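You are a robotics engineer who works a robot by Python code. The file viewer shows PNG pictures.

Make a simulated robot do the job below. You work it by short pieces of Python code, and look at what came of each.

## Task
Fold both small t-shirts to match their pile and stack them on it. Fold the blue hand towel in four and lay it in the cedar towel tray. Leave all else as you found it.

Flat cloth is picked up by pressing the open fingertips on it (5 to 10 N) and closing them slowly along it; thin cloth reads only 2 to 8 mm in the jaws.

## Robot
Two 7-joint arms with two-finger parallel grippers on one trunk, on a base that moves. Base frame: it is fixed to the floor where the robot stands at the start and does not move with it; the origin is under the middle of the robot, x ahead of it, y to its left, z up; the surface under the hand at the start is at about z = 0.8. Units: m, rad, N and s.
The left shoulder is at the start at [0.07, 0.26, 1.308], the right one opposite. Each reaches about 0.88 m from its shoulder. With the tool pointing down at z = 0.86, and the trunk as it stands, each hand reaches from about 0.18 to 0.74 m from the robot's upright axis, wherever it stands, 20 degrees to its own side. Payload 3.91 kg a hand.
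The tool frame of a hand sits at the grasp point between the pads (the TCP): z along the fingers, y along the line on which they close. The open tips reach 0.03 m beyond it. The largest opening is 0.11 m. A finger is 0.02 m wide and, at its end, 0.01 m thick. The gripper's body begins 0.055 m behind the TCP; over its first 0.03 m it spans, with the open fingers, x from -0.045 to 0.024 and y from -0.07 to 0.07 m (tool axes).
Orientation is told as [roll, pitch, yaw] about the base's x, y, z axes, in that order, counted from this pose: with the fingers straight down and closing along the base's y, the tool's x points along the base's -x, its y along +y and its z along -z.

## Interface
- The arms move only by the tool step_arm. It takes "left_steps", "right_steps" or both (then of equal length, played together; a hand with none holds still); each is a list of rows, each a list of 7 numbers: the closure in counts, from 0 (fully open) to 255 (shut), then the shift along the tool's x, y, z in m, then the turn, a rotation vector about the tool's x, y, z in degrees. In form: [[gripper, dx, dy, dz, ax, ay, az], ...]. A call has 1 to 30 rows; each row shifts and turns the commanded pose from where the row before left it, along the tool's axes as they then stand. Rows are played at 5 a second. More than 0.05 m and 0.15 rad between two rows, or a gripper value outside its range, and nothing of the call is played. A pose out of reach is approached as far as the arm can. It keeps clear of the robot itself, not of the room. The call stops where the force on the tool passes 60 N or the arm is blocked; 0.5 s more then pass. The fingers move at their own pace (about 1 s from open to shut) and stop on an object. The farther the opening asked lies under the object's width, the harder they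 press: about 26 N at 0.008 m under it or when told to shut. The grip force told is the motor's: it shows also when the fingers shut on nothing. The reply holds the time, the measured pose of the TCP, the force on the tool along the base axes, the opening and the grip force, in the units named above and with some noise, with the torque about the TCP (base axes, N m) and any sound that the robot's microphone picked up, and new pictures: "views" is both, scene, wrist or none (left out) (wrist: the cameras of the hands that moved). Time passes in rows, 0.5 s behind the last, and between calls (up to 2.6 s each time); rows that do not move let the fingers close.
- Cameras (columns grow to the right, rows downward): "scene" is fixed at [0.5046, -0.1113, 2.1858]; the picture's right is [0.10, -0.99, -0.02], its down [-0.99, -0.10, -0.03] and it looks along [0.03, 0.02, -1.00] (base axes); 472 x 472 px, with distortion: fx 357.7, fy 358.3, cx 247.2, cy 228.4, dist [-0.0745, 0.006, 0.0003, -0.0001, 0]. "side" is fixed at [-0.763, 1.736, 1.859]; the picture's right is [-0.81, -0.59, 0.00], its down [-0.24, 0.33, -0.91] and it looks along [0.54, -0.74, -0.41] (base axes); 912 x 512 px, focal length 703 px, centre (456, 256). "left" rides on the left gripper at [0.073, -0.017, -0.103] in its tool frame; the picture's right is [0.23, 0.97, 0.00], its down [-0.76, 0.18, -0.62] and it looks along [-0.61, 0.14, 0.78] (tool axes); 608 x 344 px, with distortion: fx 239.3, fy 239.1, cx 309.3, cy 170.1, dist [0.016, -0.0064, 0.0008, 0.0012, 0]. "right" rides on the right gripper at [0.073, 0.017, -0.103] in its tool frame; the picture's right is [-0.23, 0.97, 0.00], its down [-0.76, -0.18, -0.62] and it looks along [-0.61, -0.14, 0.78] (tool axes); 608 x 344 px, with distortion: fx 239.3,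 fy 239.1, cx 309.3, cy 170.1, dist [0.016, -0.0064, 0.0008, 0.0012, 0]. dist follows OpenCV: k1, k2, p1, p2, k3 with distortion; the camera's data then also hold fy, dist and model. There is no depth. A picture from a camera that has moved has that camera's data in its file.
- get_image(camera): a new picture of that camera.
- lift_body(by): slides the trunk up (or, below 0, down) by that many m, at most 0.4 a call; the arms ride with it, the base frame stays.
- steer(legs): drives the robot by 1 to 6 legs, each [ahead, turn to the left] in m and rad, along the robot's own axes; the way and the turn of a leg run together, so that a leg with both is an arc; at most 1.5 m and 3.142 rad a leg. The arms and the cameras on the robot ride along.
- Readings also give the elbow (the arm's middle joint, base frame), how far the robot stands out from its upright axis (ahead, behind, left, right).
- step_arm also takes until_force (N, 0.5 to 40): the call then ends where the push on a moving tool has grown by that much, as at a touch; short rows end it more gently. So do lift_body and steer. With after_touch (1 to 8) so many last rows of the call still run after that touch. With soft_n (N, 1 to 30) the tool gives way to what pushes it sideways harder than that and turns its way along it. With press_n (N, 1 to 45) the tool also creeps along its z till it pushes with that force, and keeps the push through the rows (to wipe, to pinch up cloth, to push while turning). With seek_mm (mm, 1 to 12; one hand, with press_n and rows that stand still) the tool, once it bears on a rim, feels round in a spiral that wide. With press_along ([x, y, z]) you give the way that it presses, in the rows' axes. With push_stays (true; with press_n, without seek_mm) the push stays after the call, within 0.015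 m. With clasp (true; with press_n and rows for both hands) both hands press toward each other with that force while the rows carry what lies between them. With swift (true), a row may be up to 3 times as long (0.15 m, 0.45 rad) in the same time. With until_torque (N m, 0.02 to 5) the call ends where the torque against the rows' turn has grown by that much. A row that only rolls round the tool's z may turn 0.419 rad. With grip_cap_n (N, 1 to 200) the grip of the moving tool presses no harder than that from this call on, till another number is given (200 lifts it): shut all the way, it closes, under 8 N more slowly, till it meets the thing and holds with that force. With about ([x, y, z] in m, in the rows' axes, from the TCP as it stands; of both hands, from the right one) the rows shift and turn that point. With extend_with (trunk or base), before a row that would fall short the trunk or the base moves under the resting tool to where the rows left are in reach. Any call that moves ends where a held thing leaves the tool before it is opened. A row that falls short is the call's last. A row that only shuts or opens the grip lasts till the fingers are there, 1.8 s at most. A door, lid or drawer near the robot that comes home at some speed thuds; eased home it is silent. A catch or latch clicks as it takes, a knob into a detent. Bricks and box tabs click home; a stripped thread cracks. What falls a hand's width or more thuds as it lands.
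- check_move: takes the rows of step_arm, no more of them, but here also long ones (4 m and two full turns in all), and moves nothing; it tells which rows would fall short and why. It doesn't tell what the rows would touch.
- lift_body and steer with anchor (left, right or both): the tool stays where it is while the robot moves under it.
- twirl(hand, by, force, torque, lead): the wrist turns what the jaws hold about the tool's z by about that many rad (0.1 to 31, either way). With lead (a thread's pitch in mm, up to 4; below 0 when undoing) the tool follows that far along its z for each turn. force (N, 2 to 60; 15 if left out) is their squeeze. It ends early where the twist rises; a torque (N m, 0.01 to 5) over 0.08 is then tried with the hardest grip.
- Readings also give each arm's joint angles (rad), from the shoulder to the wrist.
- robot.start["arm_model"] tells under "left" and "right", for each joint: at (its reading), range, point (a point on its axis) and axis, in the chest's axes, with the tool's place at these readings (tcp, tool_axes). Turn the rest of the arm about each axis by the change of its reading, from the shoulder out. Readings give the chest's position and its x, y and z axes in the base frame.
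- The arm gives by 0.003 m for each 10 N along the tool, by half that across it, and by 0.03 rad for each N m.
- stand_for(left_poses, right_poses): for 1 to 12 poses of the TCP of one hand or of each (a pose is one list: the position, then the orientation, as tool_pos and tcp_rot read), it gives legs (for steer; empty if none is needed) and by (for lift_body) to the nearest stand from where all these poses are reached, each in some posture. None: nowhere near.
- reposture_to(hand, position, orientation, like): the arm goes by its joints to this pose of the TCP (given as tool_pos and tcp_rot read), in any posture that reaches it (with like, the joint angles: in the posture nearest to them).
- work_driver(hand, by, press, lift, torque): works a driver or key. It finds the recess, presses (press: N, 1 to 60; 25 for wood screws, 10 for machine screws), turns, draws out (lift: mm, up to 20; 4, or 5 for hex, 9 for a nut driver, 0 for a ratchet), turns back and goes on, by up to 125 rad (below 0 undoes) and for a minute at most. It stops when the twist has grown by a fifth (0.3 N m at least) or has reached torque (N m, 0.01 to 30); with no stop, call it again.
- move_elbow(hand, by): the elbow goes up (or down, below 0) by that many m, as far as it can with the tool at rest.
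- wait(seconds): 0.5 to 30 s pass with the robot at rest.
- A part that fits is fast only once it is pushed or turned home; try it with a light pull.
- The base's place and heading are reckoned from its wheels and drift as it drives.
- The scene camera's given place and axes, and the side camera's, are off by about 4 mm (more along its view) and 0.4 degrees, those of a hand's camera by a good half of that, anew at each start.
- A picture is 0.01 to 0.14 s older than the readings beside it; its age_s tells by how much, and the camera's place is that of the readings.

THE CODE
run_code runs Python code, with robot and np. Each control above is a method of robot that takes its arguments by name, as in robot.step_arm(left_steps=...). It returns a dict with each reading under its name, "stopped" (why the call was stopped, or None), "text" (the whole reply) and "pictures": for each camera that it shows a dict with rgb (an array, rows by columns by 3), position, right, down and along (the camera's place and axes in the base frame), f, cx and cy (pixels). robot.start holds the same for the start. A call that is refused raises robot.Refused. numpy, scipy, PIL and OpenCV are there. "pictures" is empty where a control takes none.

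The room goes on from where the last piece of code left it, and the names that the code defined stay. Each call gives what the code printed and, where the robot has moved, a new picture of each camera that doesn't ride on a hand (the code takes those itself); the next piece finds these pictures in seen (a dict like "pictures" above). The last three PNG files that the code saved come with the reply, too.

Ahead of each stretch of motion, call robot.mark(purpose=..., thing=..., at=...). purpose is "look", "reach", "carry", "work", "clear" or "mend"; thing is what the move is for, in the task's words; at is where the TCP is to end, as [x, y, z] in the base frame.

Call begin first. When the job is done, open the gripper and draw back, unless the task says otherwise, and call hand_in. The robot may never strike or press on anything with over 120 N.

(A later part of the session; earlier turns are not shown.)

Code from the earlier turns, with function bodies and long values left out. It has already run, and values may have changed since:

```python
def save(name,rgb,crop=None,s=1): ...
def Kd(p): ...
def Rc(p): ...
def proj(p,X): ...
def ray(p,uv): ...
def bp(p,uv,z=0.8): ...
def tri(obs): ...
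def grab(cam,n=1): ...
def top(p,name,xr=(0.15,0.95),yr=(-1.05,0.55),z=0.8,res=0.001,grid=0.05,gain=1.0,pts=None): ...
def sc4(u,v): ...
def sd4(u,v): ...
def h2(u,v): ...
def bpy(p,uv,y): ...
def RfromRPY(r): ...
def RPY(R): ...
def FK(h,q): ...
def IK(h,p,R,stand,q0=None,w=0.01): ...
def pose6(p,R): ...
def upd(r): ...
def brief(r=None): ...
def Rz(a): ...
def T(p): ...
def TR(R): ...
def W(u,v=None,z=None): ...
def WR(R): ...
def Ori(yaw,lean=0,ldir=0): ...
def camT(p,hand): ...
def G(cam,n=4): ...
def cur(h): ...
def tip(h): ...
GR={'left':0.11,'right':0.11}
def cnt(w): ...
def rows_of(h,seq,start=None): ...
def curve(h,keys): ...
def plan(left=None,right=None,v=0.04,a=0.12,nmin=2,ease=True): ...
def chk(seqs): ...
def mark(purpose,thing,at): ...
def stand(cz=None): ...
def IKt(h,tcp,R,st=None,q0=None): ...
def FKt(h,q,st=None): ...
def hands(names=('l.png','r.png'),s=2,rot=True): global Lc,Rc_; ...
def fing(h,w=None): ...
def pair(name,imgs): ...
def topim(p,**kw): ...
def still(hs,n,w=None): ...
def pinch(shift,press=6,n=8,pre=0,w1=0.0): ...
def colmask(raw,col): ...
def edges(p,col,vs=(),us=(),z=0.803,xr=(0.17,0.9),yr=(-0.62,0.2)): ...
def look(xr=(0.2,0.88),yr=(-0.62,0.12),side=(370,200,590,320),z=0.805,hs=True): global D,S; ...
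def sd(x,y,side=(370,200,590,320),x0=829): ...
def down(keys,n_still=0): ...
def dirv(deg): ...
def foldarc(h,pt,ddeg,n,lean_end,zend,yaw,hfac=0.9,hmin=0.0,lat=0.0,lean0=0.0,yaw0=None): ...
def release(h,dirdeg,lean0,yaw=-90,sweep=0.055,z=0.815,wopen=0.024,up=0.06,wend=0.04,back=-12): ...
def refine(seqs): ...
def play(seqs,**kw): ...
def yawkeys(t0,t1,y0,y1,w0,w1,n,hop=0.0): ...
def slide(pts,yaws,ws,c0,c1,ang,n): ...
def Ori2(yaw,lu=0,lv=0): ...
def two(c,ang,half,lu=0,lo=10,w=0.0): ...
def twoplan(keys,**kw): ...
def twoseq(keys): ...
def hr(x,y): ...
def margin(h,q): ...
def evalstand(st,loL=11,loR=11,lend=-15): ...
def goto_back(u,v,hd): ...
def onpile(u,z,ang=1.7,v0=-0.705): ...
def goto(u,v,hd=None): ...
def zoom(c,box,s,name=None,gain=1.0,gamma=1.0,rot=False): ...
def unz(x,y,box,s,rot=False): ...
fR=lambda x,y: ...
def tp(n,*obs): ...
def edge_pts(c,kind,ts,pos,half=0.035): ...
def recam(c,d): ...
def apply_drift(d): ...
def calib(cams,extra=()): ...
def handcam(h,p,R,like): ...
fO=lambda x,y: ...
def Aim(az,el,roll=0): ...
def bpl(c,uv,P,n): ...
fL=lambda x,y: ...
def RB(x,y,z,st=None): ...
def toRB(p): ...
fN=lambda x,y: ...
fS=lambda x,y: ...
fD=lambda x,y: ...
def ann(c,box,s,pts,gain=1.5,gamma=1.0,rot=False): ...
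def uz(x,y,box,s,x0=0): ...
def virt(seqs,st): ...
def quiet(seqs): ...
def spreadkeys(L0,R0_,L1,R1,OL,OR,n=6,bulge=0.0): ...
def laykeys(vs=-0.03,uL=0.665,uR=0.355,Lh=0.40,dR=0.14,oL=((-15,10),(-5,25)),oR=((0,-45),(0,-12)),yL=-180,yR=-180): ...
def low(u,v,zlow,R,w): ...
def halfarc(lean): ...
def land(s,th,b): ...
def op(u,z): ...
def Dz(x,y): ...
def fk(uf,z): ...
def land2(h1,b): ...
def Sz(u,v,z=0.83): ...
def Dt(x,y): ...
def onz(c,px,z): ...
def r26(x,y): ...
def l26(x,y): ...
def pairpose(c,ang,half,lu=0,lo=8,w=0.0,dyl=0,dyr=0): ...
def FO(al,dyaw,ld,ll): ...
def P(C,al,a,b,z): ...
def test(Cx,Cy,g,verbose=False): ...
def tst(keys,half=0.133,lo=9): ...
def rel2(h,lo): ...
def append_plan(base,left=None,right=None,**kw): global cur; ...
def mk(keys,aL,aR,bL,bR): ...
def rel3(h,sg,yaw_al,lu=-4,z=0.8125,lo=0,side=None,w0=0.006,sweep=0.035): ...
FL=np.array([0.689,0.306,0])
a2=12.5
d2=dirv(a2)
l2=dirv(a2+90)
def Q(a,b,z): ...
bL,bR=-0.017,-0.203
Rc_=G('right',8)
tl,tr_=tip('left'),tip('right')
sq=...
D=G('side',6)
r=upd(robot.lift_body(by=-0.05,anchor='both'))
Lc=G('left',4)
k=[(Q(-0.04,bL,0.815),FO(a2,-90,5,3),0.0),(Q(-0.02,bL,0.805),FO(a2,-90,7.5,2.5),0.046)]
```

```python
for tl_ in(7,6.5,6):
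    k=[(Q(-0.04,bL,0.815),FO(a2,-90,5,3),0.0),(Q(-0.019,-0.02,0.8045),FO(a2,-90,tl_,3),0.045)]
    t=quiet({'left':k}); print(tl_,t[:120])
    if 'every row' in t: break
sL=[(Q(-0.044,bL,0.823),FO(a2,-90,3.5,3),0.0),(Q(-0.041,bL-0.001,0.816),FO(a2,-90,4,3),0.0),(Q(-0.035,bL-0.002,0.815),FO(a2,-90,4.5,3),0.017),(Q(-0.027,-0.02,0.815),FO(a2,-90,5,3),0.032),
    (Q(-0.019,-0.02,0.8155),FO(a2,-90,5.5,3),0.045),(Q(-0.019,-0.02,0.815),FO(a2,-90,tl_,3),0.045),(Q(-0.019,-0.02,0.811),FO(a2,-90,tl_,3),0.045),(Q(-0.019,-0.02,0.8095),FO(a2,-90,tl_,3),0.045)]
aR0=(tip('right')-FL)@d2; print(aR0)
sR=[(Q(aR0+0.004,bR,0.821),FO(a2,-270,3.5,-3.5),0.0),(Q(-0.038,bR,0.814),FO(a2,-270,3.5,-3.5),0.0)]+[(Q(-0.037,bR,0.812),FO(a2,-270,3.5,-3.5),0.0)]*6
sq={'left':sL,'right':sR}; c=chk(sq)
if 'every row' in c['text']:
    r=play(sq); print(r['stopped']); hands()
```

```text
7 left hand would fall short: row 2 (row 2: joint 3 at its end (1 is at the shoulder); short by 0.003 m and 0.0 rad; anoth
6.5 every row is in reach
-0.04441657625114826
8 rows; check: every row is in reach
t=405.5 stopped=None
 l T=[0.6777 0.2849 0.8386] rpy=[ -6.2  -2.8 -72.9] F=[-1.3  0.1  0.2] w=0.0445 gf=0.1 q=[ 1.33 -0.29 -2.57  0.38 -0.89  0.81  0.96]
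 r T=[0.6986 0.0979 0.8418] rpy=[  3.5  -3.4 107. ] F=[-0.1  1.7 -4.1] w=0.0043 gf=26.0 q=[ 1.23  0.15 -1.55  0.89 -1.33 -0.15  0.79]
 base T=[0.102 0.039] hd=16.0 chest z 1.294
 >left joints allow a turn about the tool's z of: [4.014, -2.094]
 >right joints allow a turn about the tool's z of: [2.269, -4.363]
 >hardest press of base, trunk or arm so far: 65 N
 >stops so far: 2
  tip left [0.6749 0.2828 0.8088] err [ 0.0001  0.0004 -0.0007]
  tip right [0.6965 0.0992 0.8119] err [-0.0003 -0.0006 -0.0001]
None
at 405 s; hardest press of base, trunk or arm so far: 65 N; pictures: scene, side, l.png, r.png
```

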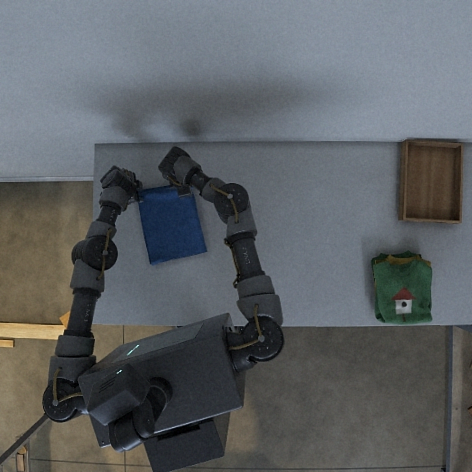

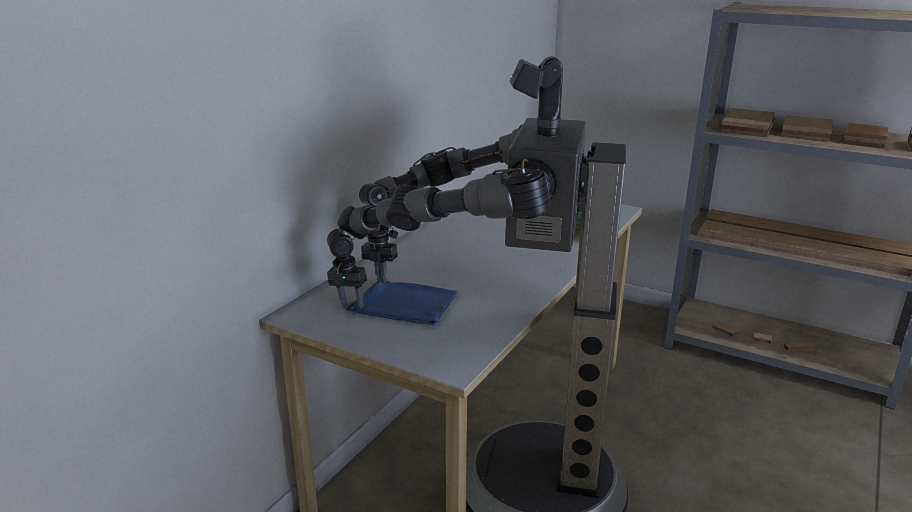

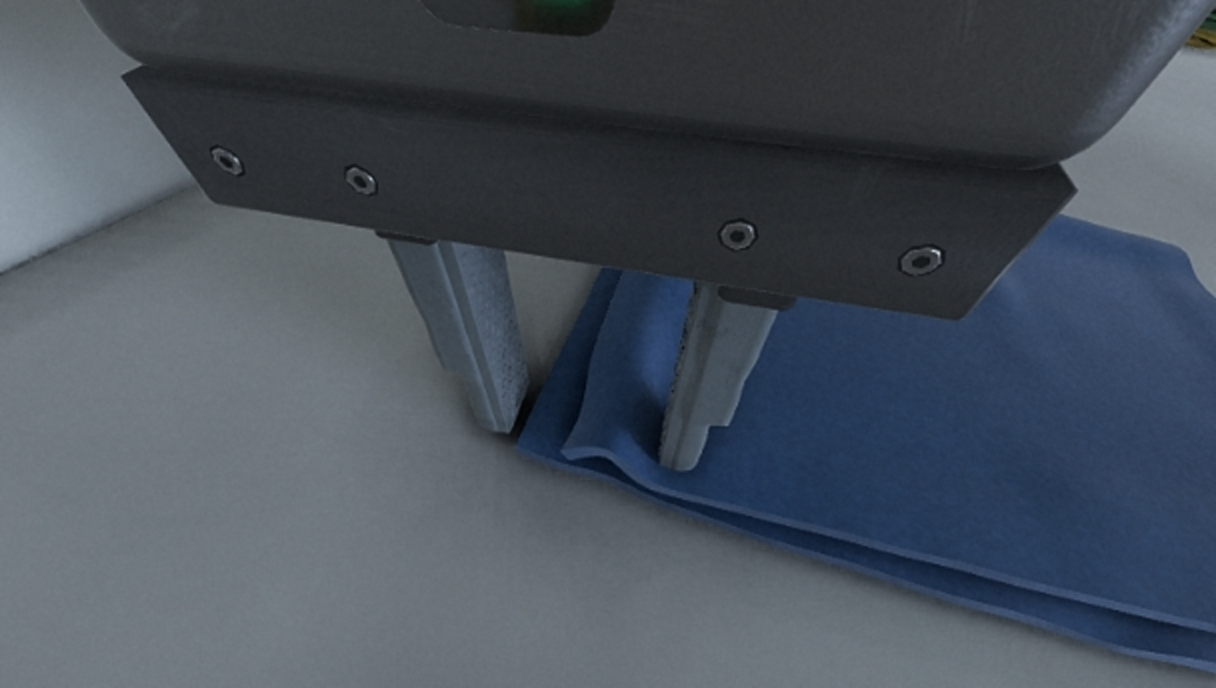

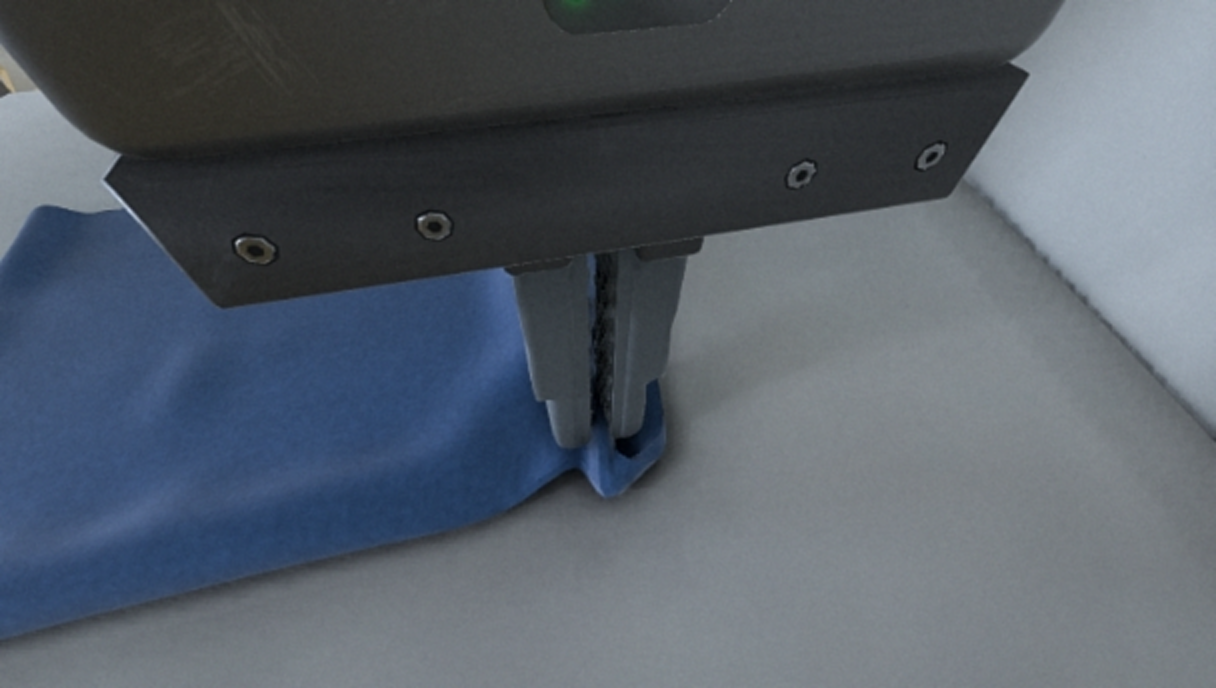

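```python
r=pinch({'left':-d2*0.016+[0,0,-0.001]},press=7,n=9,pre=4)
Lc=G('left',6); D=G('side',4)
zoom(Lc,(240,195,330,255),12,'l.png',gain=2.0,rot=True)
zoom(D,(325,262,465,335),8,'a.png',gain=1.9);
```

```text
t=406.4 stopped=None
 l T=[0.676  0.2835 0.8344] rpy=[ -6.4  -3.2 -72.9] F=[-0.1  0.3  2.2] w=0.0445 gf=0.0 q=[ 1.32 -0.29 -2.56  0.38 -0.89  0.8   0.95]
 r T=[0.6985 0.0979 0.8419] rpy=[  3.5  -3.4 107. ] F=[ 0.   1.6 -4.2] w=0.0043 gf=26.1 q=[ 1.23  0.15 -1.55  0.89 -1.33 -0.15  0.79]
 base T=[0.102 0.039] hd=16.0 chest z 1.294
 >left hand out of reach, approached as far as the arm can: row 2 (row 2: joint 3 at its end (1 is at the shoulder); short by 0.0 m and 0.0 rad)
 >left joints allow a turn about the tool's z of: [0.175, -0.175]
 >hardest press of base, trunk or arm so far: 65 N
 >stops so far: 2
[array([0.6731, 0.2812, 0.8046])]
at 406 s; hardest press of base, trunk or arm so far: 65 N; pictures: scene, side, l.png, a.png
```

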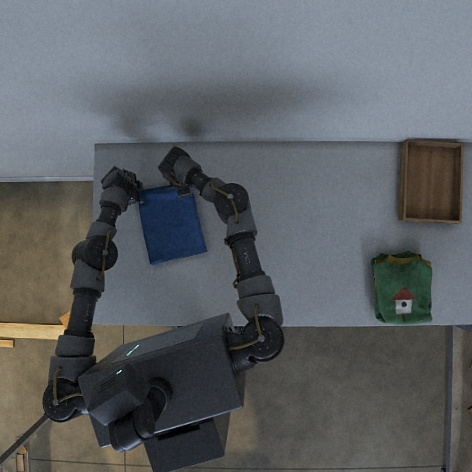

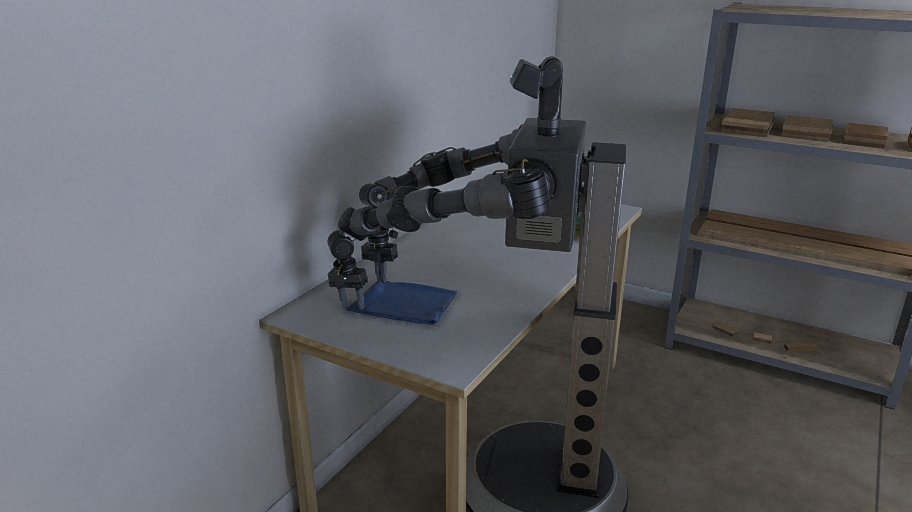

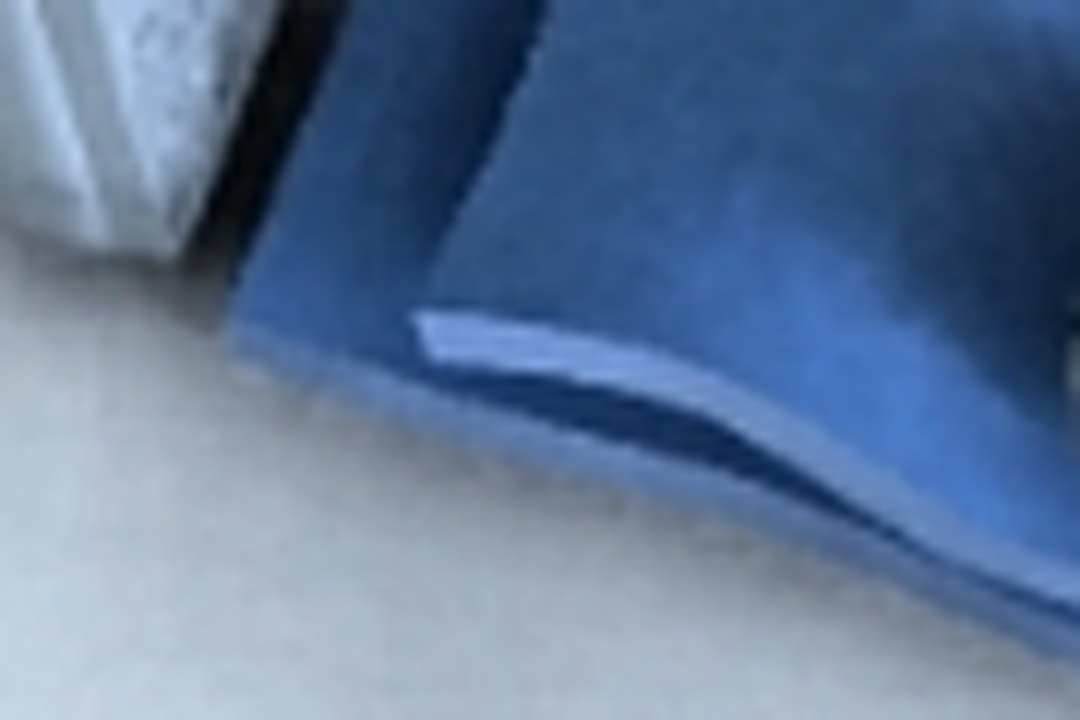

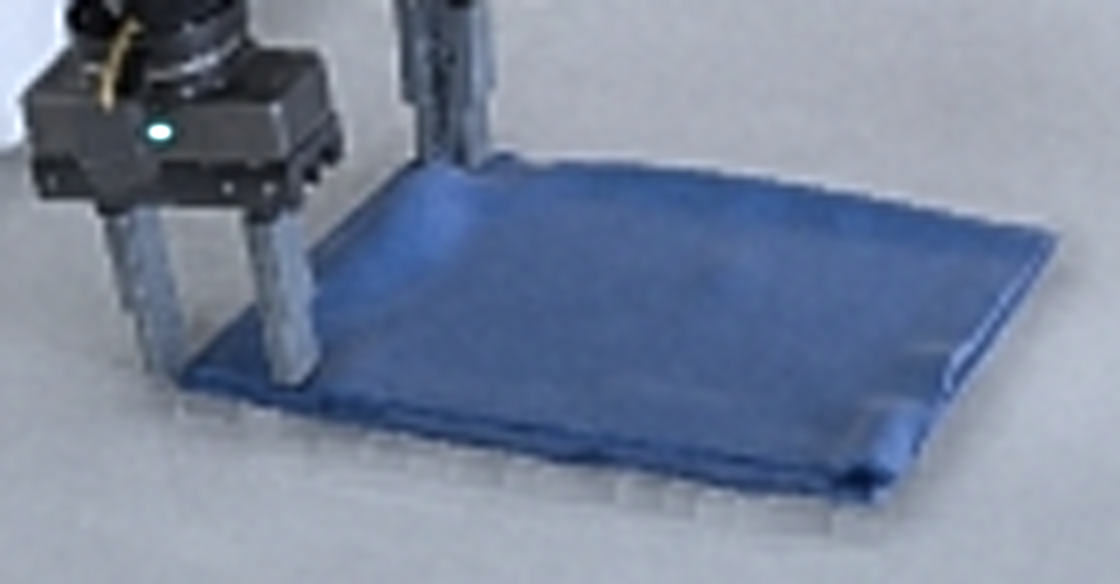

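```python
GR['left']=0.045
R=cur('left')[1]; n=9
rows=[]
for i in range(n):
    dl=R.T@(-d2*0.017/n+np.array([0,0,-0.0006 if i<2 else 0.0]))
    rows.append([cnt(0.045*(1-(i+1)/n))]+[float(x) for x in dl]+[0,0,0])
rows.append([255,0,0,0,0,0,0])
print(robot.check_move(left_steps=rows)['text'])
r=upd(robot.step_arm(left_steps=rows)); GR['left']=0; brief(r); print(tip('left'))
Lc=G('left',6); D=G('side',4)
zoom(Lc,(240,195,330,255),12,'l.png',gain=2.0,rot=True)
zoom(D,(325,262,465,335),8,'a.png',gain=1.9);
```

```text
every row is in reach
t=408.7 stopped=None
 l T=[0.6613 0.2804 0.8353] rpy=[ -6.2  -2.9 -73.2] F=[0.4 0.7 5.2] w=0.0077 gf=10.7 q=[ 1.36 -0.21 -2.33  0.54 -1.01  0.57  0.87]
 r T=[0.6984 0.0977 0.8419] rpy=[  3.5  -3.4 107. ] F=[ 0.4  2.3 -4.4] w=0.0043 gf=25.8 q=[ 1.23  0.15 -1.55  0.89 -1.33 -0.15  0.79]
 base T=[0.102 0.039] hd=16.0 chest z 1.294
 >left joints allow a turn about the tool's z of: [4.189, -2.269]
 >hardest press of base, trunk or arm so far: 65 N
 >stops so far: 2
[0.65849761 0.27818223 0.80551357]
at 409 s; hardest press of base, trunk or arm so far: 65 N; pictures: scene, side, l.png, a.png
```

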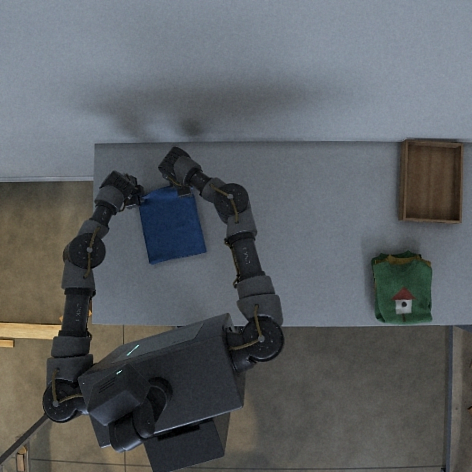

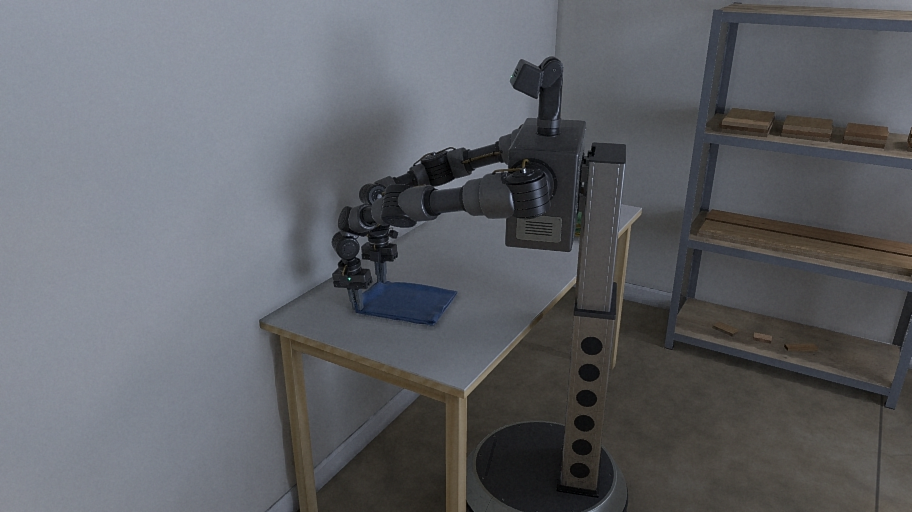

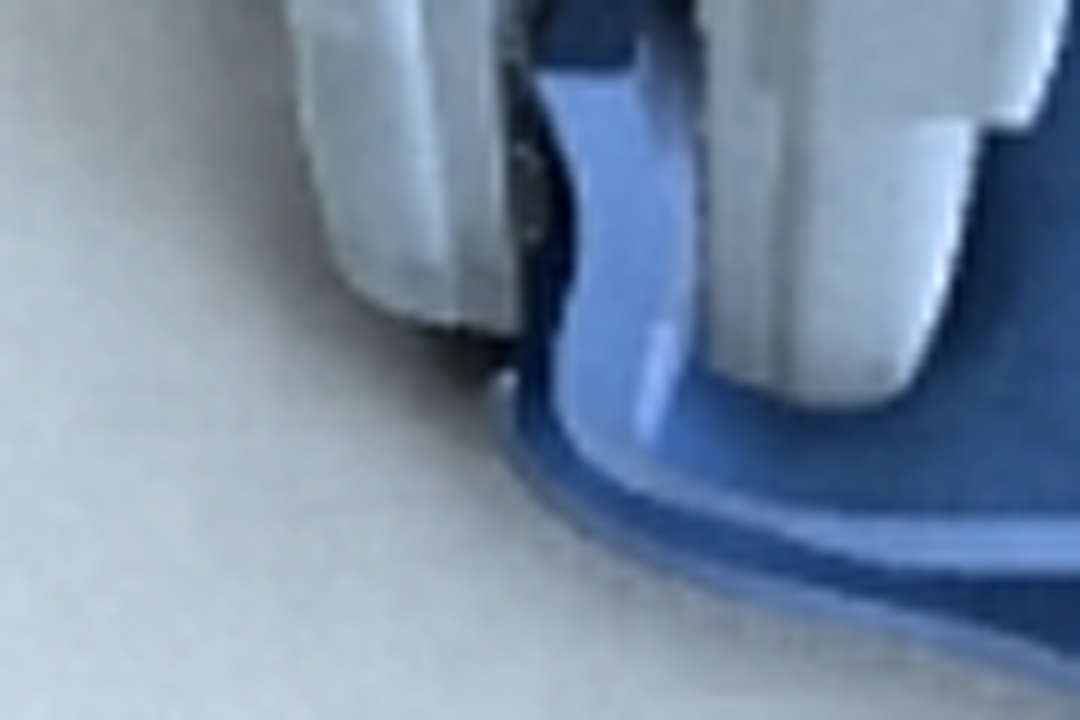

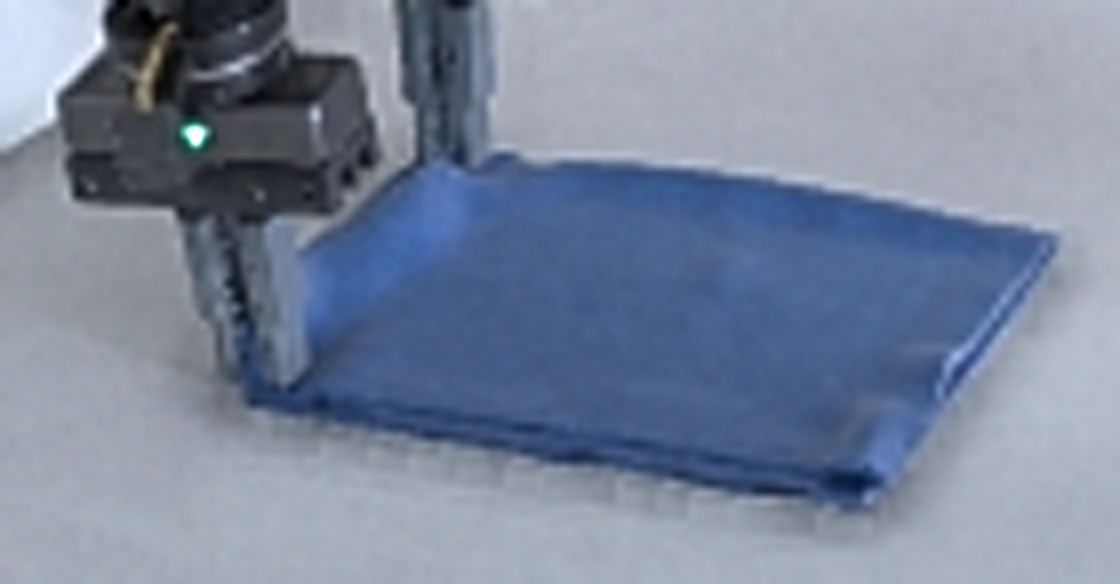

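```python
bL2=(tip('left')-FL)@l2; bR2=(tip('right')-FL)@l2; print(bL2,bR2)
am=-0.151
arc=[(-0.108,0.826,3,3),(-0.088,0.853,1,4),(-0.055,0.88,-3,5),(-0.01,0.897,-9,6),(0.036,0.892,-17,7),(0.071,0.872,-24,8),(0.094,0.849,-28,8),(0.105,0.831,-30,8)]
def mkarc(arc,bl_,br_):
    return [(Q(am-s,bl_+0.002*min(1,max(0,(s+0.1)/0.2)),z),FO(a2,-90,lu,lo),0) for s,z,lu,lo in arc],[(Q(am-s,br_,z),FO(a2,-270,lu,-lo),0) for s,z,lu,lo in arc]
aL,aR=mkarc(arc,bL2,bR2)
sq=plan(left=aL,right=aR,v=0.022,a=0.1)
c=chk(sq)
if 'every row' in c['text']:
    mark('work','blue hand towel',Q(am-0.115,-0.11,0.857))
    r=play(sq); print(r['stopped'])
    S=G('scene',6); D=G('side',6); hands()
    a=zoom(D,(365,255,480,335),9,gain=1.9); b=topim(S,xr=(0.33,0.70),yr=(-0.06,0.34),res=0.0006,z=0.815,gain=1.6)
    pair('a.png',[a,b])
```

```text
-0.02055645583802295 -0.20366401954661553
16 rows; check: every row is in reach
t=412.5 stopped=None
 l T=[0.427  0.2324 0.8549] rpy=[ 29.8  -7.6 -75.2] F=[-0.1 -0.1  0.1] w=0.0070 gf=10.1 q=[ 1.33  0.05 -2.24  2.18 -1.3  -1.1   2.13]
 r T=[0.47   0.0455 0.8568] rpy=[-29.9  -7.4 108.9] F=[-0.8  1.7 -4.1] w=0.0041 gf=25.8 q=[ 1.43 -0.26 -2.54  2.23 -1.39 -1.03  2.83]
 base T=[0.102 0.039] hd=16.0 chest z 1.294
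 >left joints allow a turn about the tool's z of: [5.236, -0.873]
 >right joints allow a turn about the tool's z of: [0.175, -5.76]
 >hardest press of base, trunk or arm so far: 65 N
 >stops so far: 2
  tip left [0.4422 0.2317 0.8291] err [-0.0008 -0.0008 -0.0019]
  tip right [0.4836 0.0525 0.831 ] err [0.0005 0.0008 0.    ]
None
at 412 s; hardest press of base, trunk or arm so far: 65 N; pictures: scene, side, l.png, r.png, a.png
```

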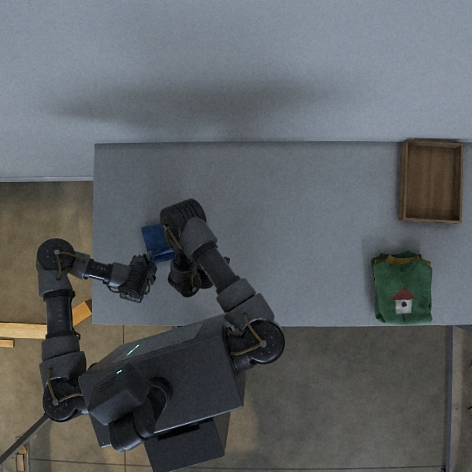

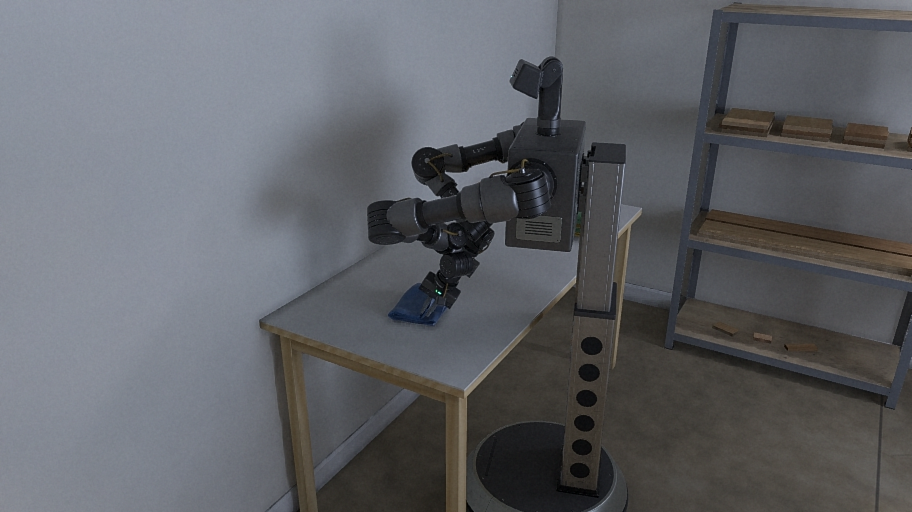

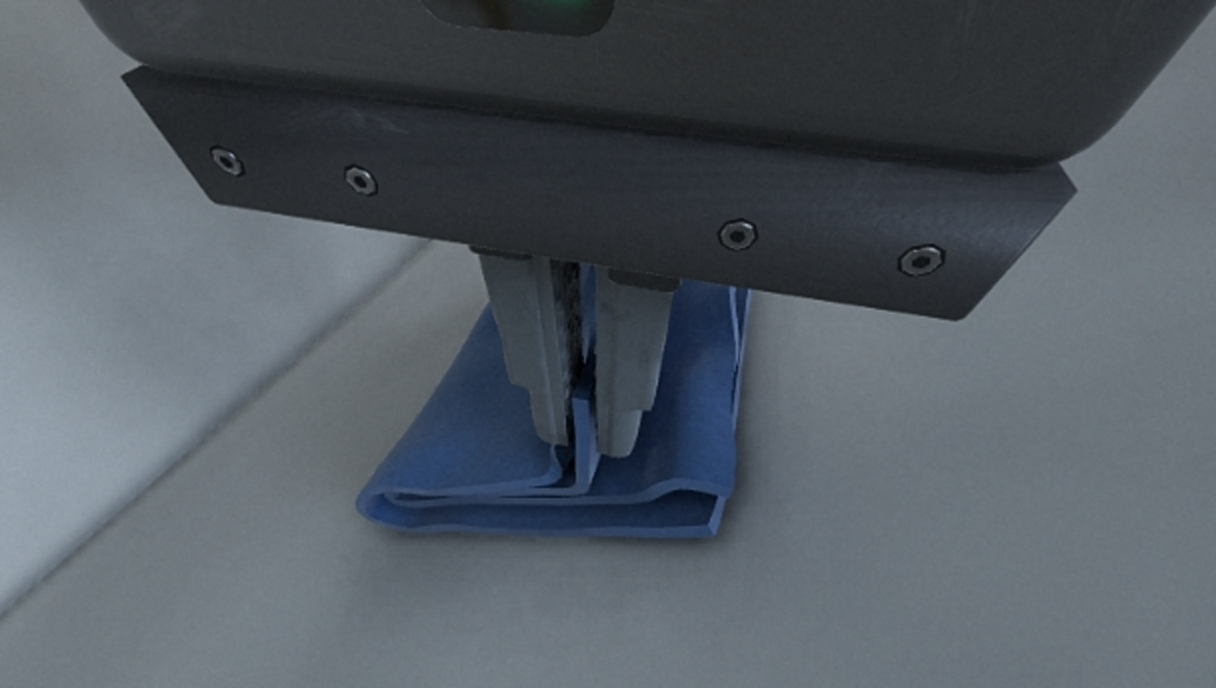

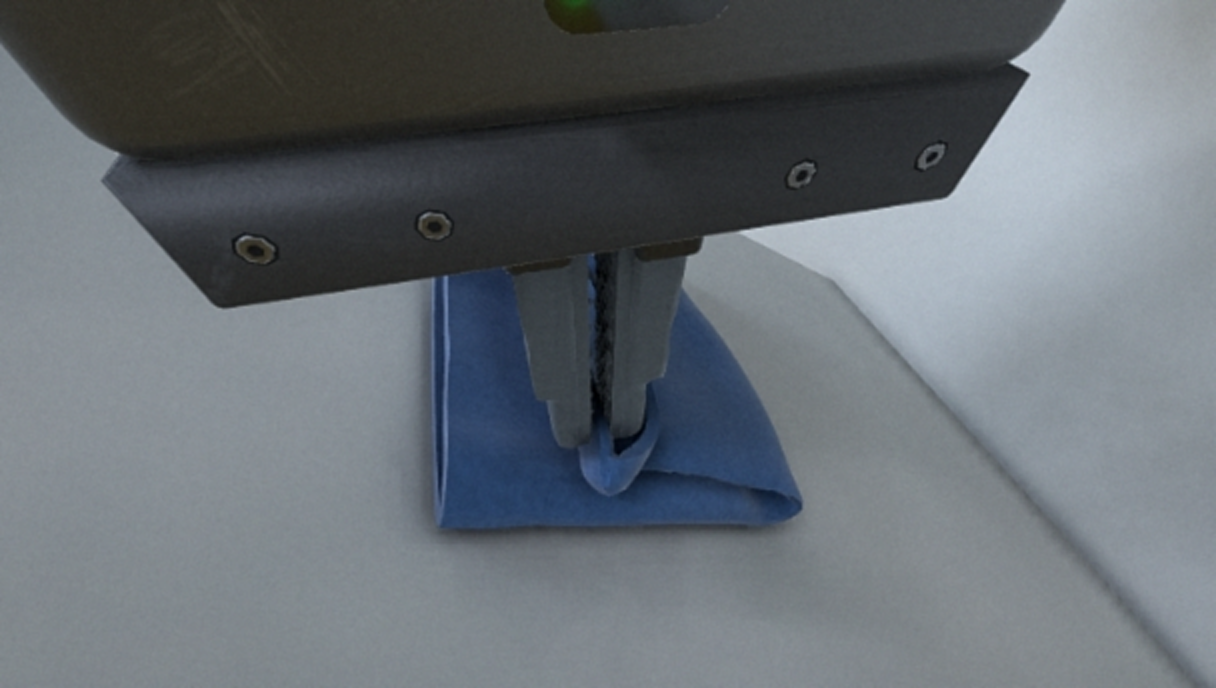

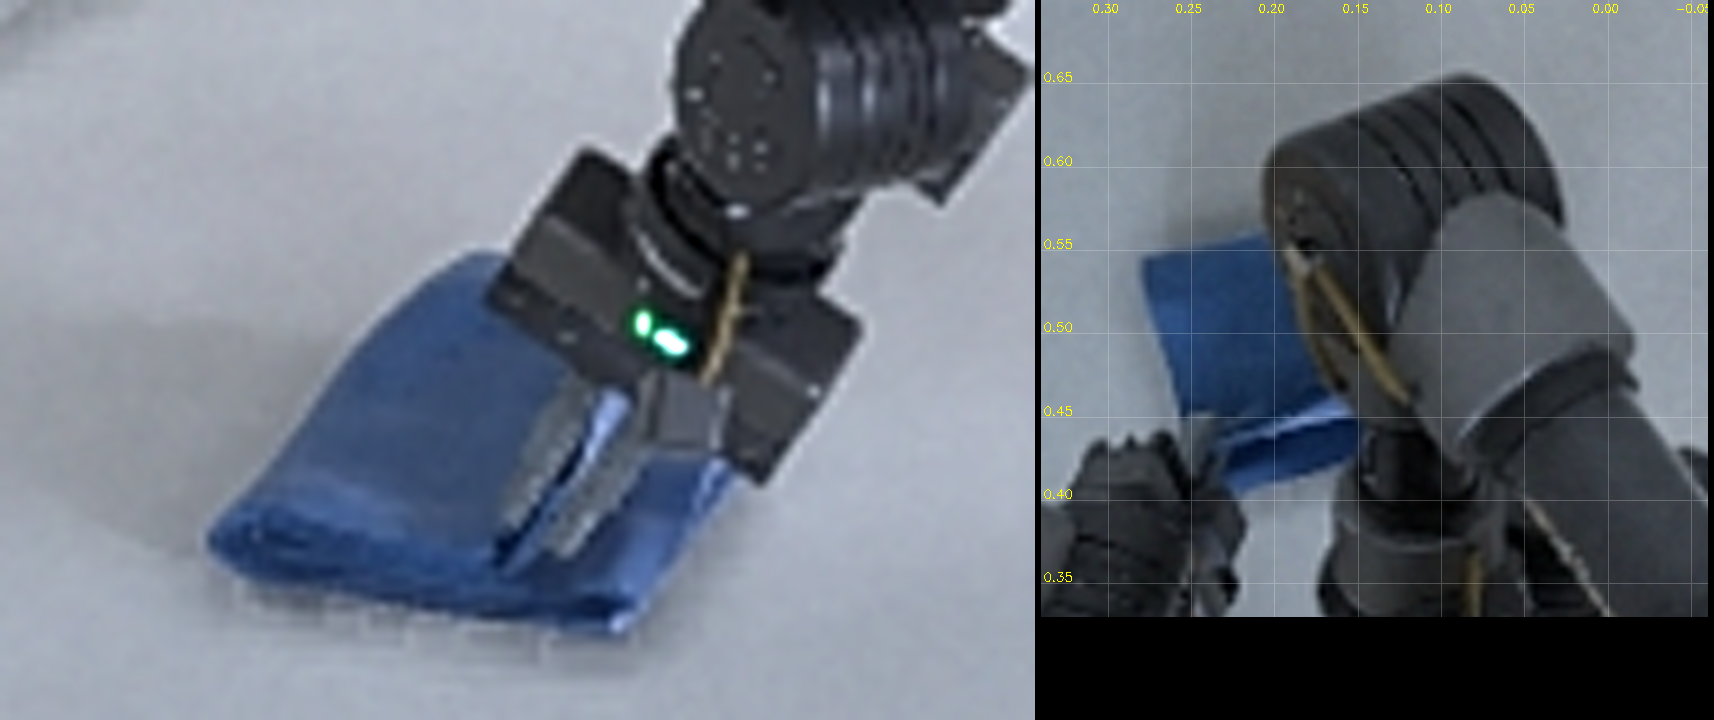

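```python
def ab(p): p=np.ravel(p); return np.array([(p-FL)@d2,(p-FL)@l2,p[2]]).round(4)
for n,c,px,z in(('apexL',Lc,(357,503),0.812),('NLbot',Lc,(714,538),0.801),('NLtop',Lc,(730,495),0.812),('bend',Lc,(587,490),0.816),('apexR',Rc_,(802,505),0.812),('NR',Rc_,(439,528),0.803),('flapR',Rc_,(645,470),0.82),('apexRmid',Rc_,(700,320),0.815)):
    print(n,ab(onz(c,hr(*px),z)))
# edge in the left jaws: intersect with the plane of the finger's outer side
def onplane(c,px,p0,n):
    r_=ray(c,px)[0]; return c['position']+r_*((p0-c['position'])@n)/(r_@n)
for px in((580,400),(587,490),(555,480)):
    print(px,ab(onplane(Lc,hr(*px),Q(0,-0.004,0),l2)))
print(ab(tip('left')),ab(tip('right')))
zoom(Lc,(165,170,385,285),5,'l.png',gain=2.0,rot=True); zoom(Rc_,(205,170,415,280),5,'r.png',gain=2.0,rot=True);
```

```text
apexL [-0.1296 -0.0039  0.812 ]
NLbot [-0.2886  0.0043  0.801 ]
NLtop [-0.2961 -0.0021  0.812 ]
bend [-0.2522 -0.0028  0.816 ]
apexR [-0.147 -0.217  0.812]
NR [-0.2971 -0.2218  0.803 ]
flapR [-0.2326 -0.2106  0.82  ]
apexRmid [-0.1391 -0.0928  0.815 ]
(580, 400) [-0.2702 -0.004   0.8537]
(587, 490) [-0.2508 -0.004   0.8142]
(555, 480) [-0.2421 -0.004   0.8204]
[-0.257  -0.0191  0.8291] [-0.2554 -0.203   0.831 ]
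at 412 s; hardest press of base, trunk or arm so far: 65 N; pictures: l.png, r.png
```

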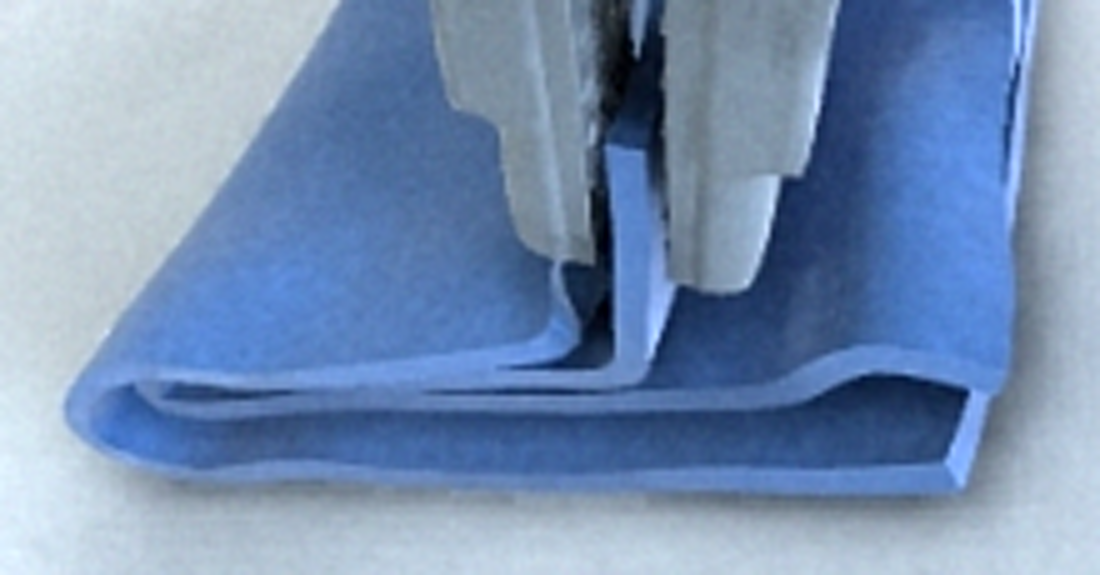

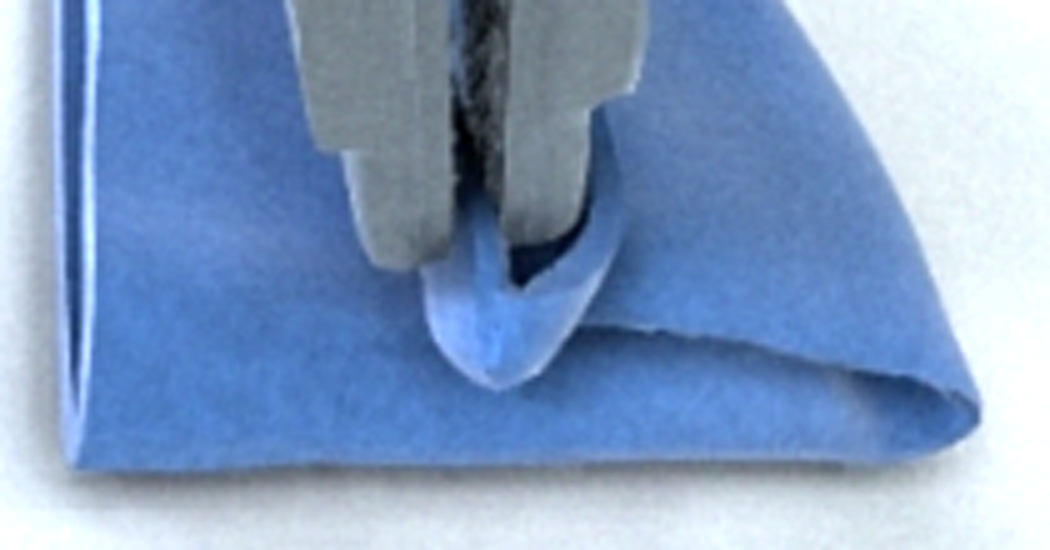

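```python
def rel4(h,yaw,sg,z):
    t0=tip(h); out=[]; e=-d2
    #     far finger ahead, z, lean, w
    for s,dz,lu,w in((0.002,0.003,-29,0.0),(0.003,0.001,-25,0.016),(0.004,0.0,-19,0.028),(0.010,0,-13,0.034),(0.020,0,-7,0.034),(0.031,0,-1,0.034),(0.042,0,4,0.034),(0.051,0.003,7,0.034),(0.056,0.018,7,0.036),(0.052,0.04,4,0.04)):
        R=FO(a2,yaw,lu,7*sg); y=R[:,1]*np.sign(R[:,1]@e)
        p=t0+e*s; p[2]=z+dz
        c_=p+y*w/2
        c_[2]=max(c_[2],z+dz+abs(y[2])*(w/2+0.005)-0.003) if lu<0 else c_[2]
        out.append((c_,R,w))
    return out
sq={'left':rel4('left',-90,1,0.8235),'right':rel4('right',-270,-1,0.8235)}
c=chk(sq)
for a_ in sq['left']: print(ab(a_[0]),a_[2])
if 'every row' in c['text']:
    mark('clear','blue hand towel',Q(-0.33,-0.11,0.895))
    r=play(sq); print(r['stopped'])
    S=G('scene',6); D=G('side',6); hands()
    a=zoom(D,(365,255,480,335),9,gain=1.9); b=topim(S,xr=(0.30,0.67),yr=(-0.06,0.34),res=0.0006,z=0.815,gain=1.6)
    pair('a.png',[a,b])
```

```text
10 rows; check: every row is in reach
[-0.259  -0.0191  0.8265] 0.0
[-0.2672 -0.0193  0.827 ] 0.016
[-0.2742 -0.0194  0.8267] 0.028
[-0.2836 -0.0194  0.8254] 0.034
[-0.2939 -0.0193  0.8232] 0.034
[-0.305  -0.0192  0.8232] 0.034
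[-0.3159 -0.0191  0.8247] 0.034
[-0.3249 -0.019   0.8286] 0.034
[-0.3309 -0.019   0.8437] 0.036
[-0.3289 -0.0191  0.8649] 0.04
t=415.3 stopped=None
 l T=[0.3729 0.2207 0.8942] rpy=[ -4.   -6.9 -72.8] F=[-1.1  0.1  0.1] w=0.0398 gf=0.0 q=[ 1.46  0.21 -2.05  2.21 -1.07 -0.35  1.83]
 r T=[0.4155 0.0329 0.8943] rpy=[  3.8  -7.3 106.7] F=[ 0.2  1.7 -4.8] w=0.0401 gf=0.0 q=[ 1.46  0.23 -2.09  2.29 -1.06 -0.44  2.03]
 base T=[0.102 0.039] hd=16.0 chest z 1.294
 >left joints allow a turn about the tool's z of: [4.712, -1.047]
 >right joints allow a turn about the tool's z of: [0.873, -4.887]
 >hardest press of base, trunk or arm so far: 65 N
 >stops so far: 2
  tip left [0.3717 0.2167 0.8645] err [-0.0003  0.0005 -0.0004]
  tip right [0.4128 0.0362 0.8646] err [-0.0006 -0.0007 -0.0003]
None
at 415 s; hardest press of base, trunk or arm so far: 65 N; pictures: scene, side, l.png, r.png, a.png
```

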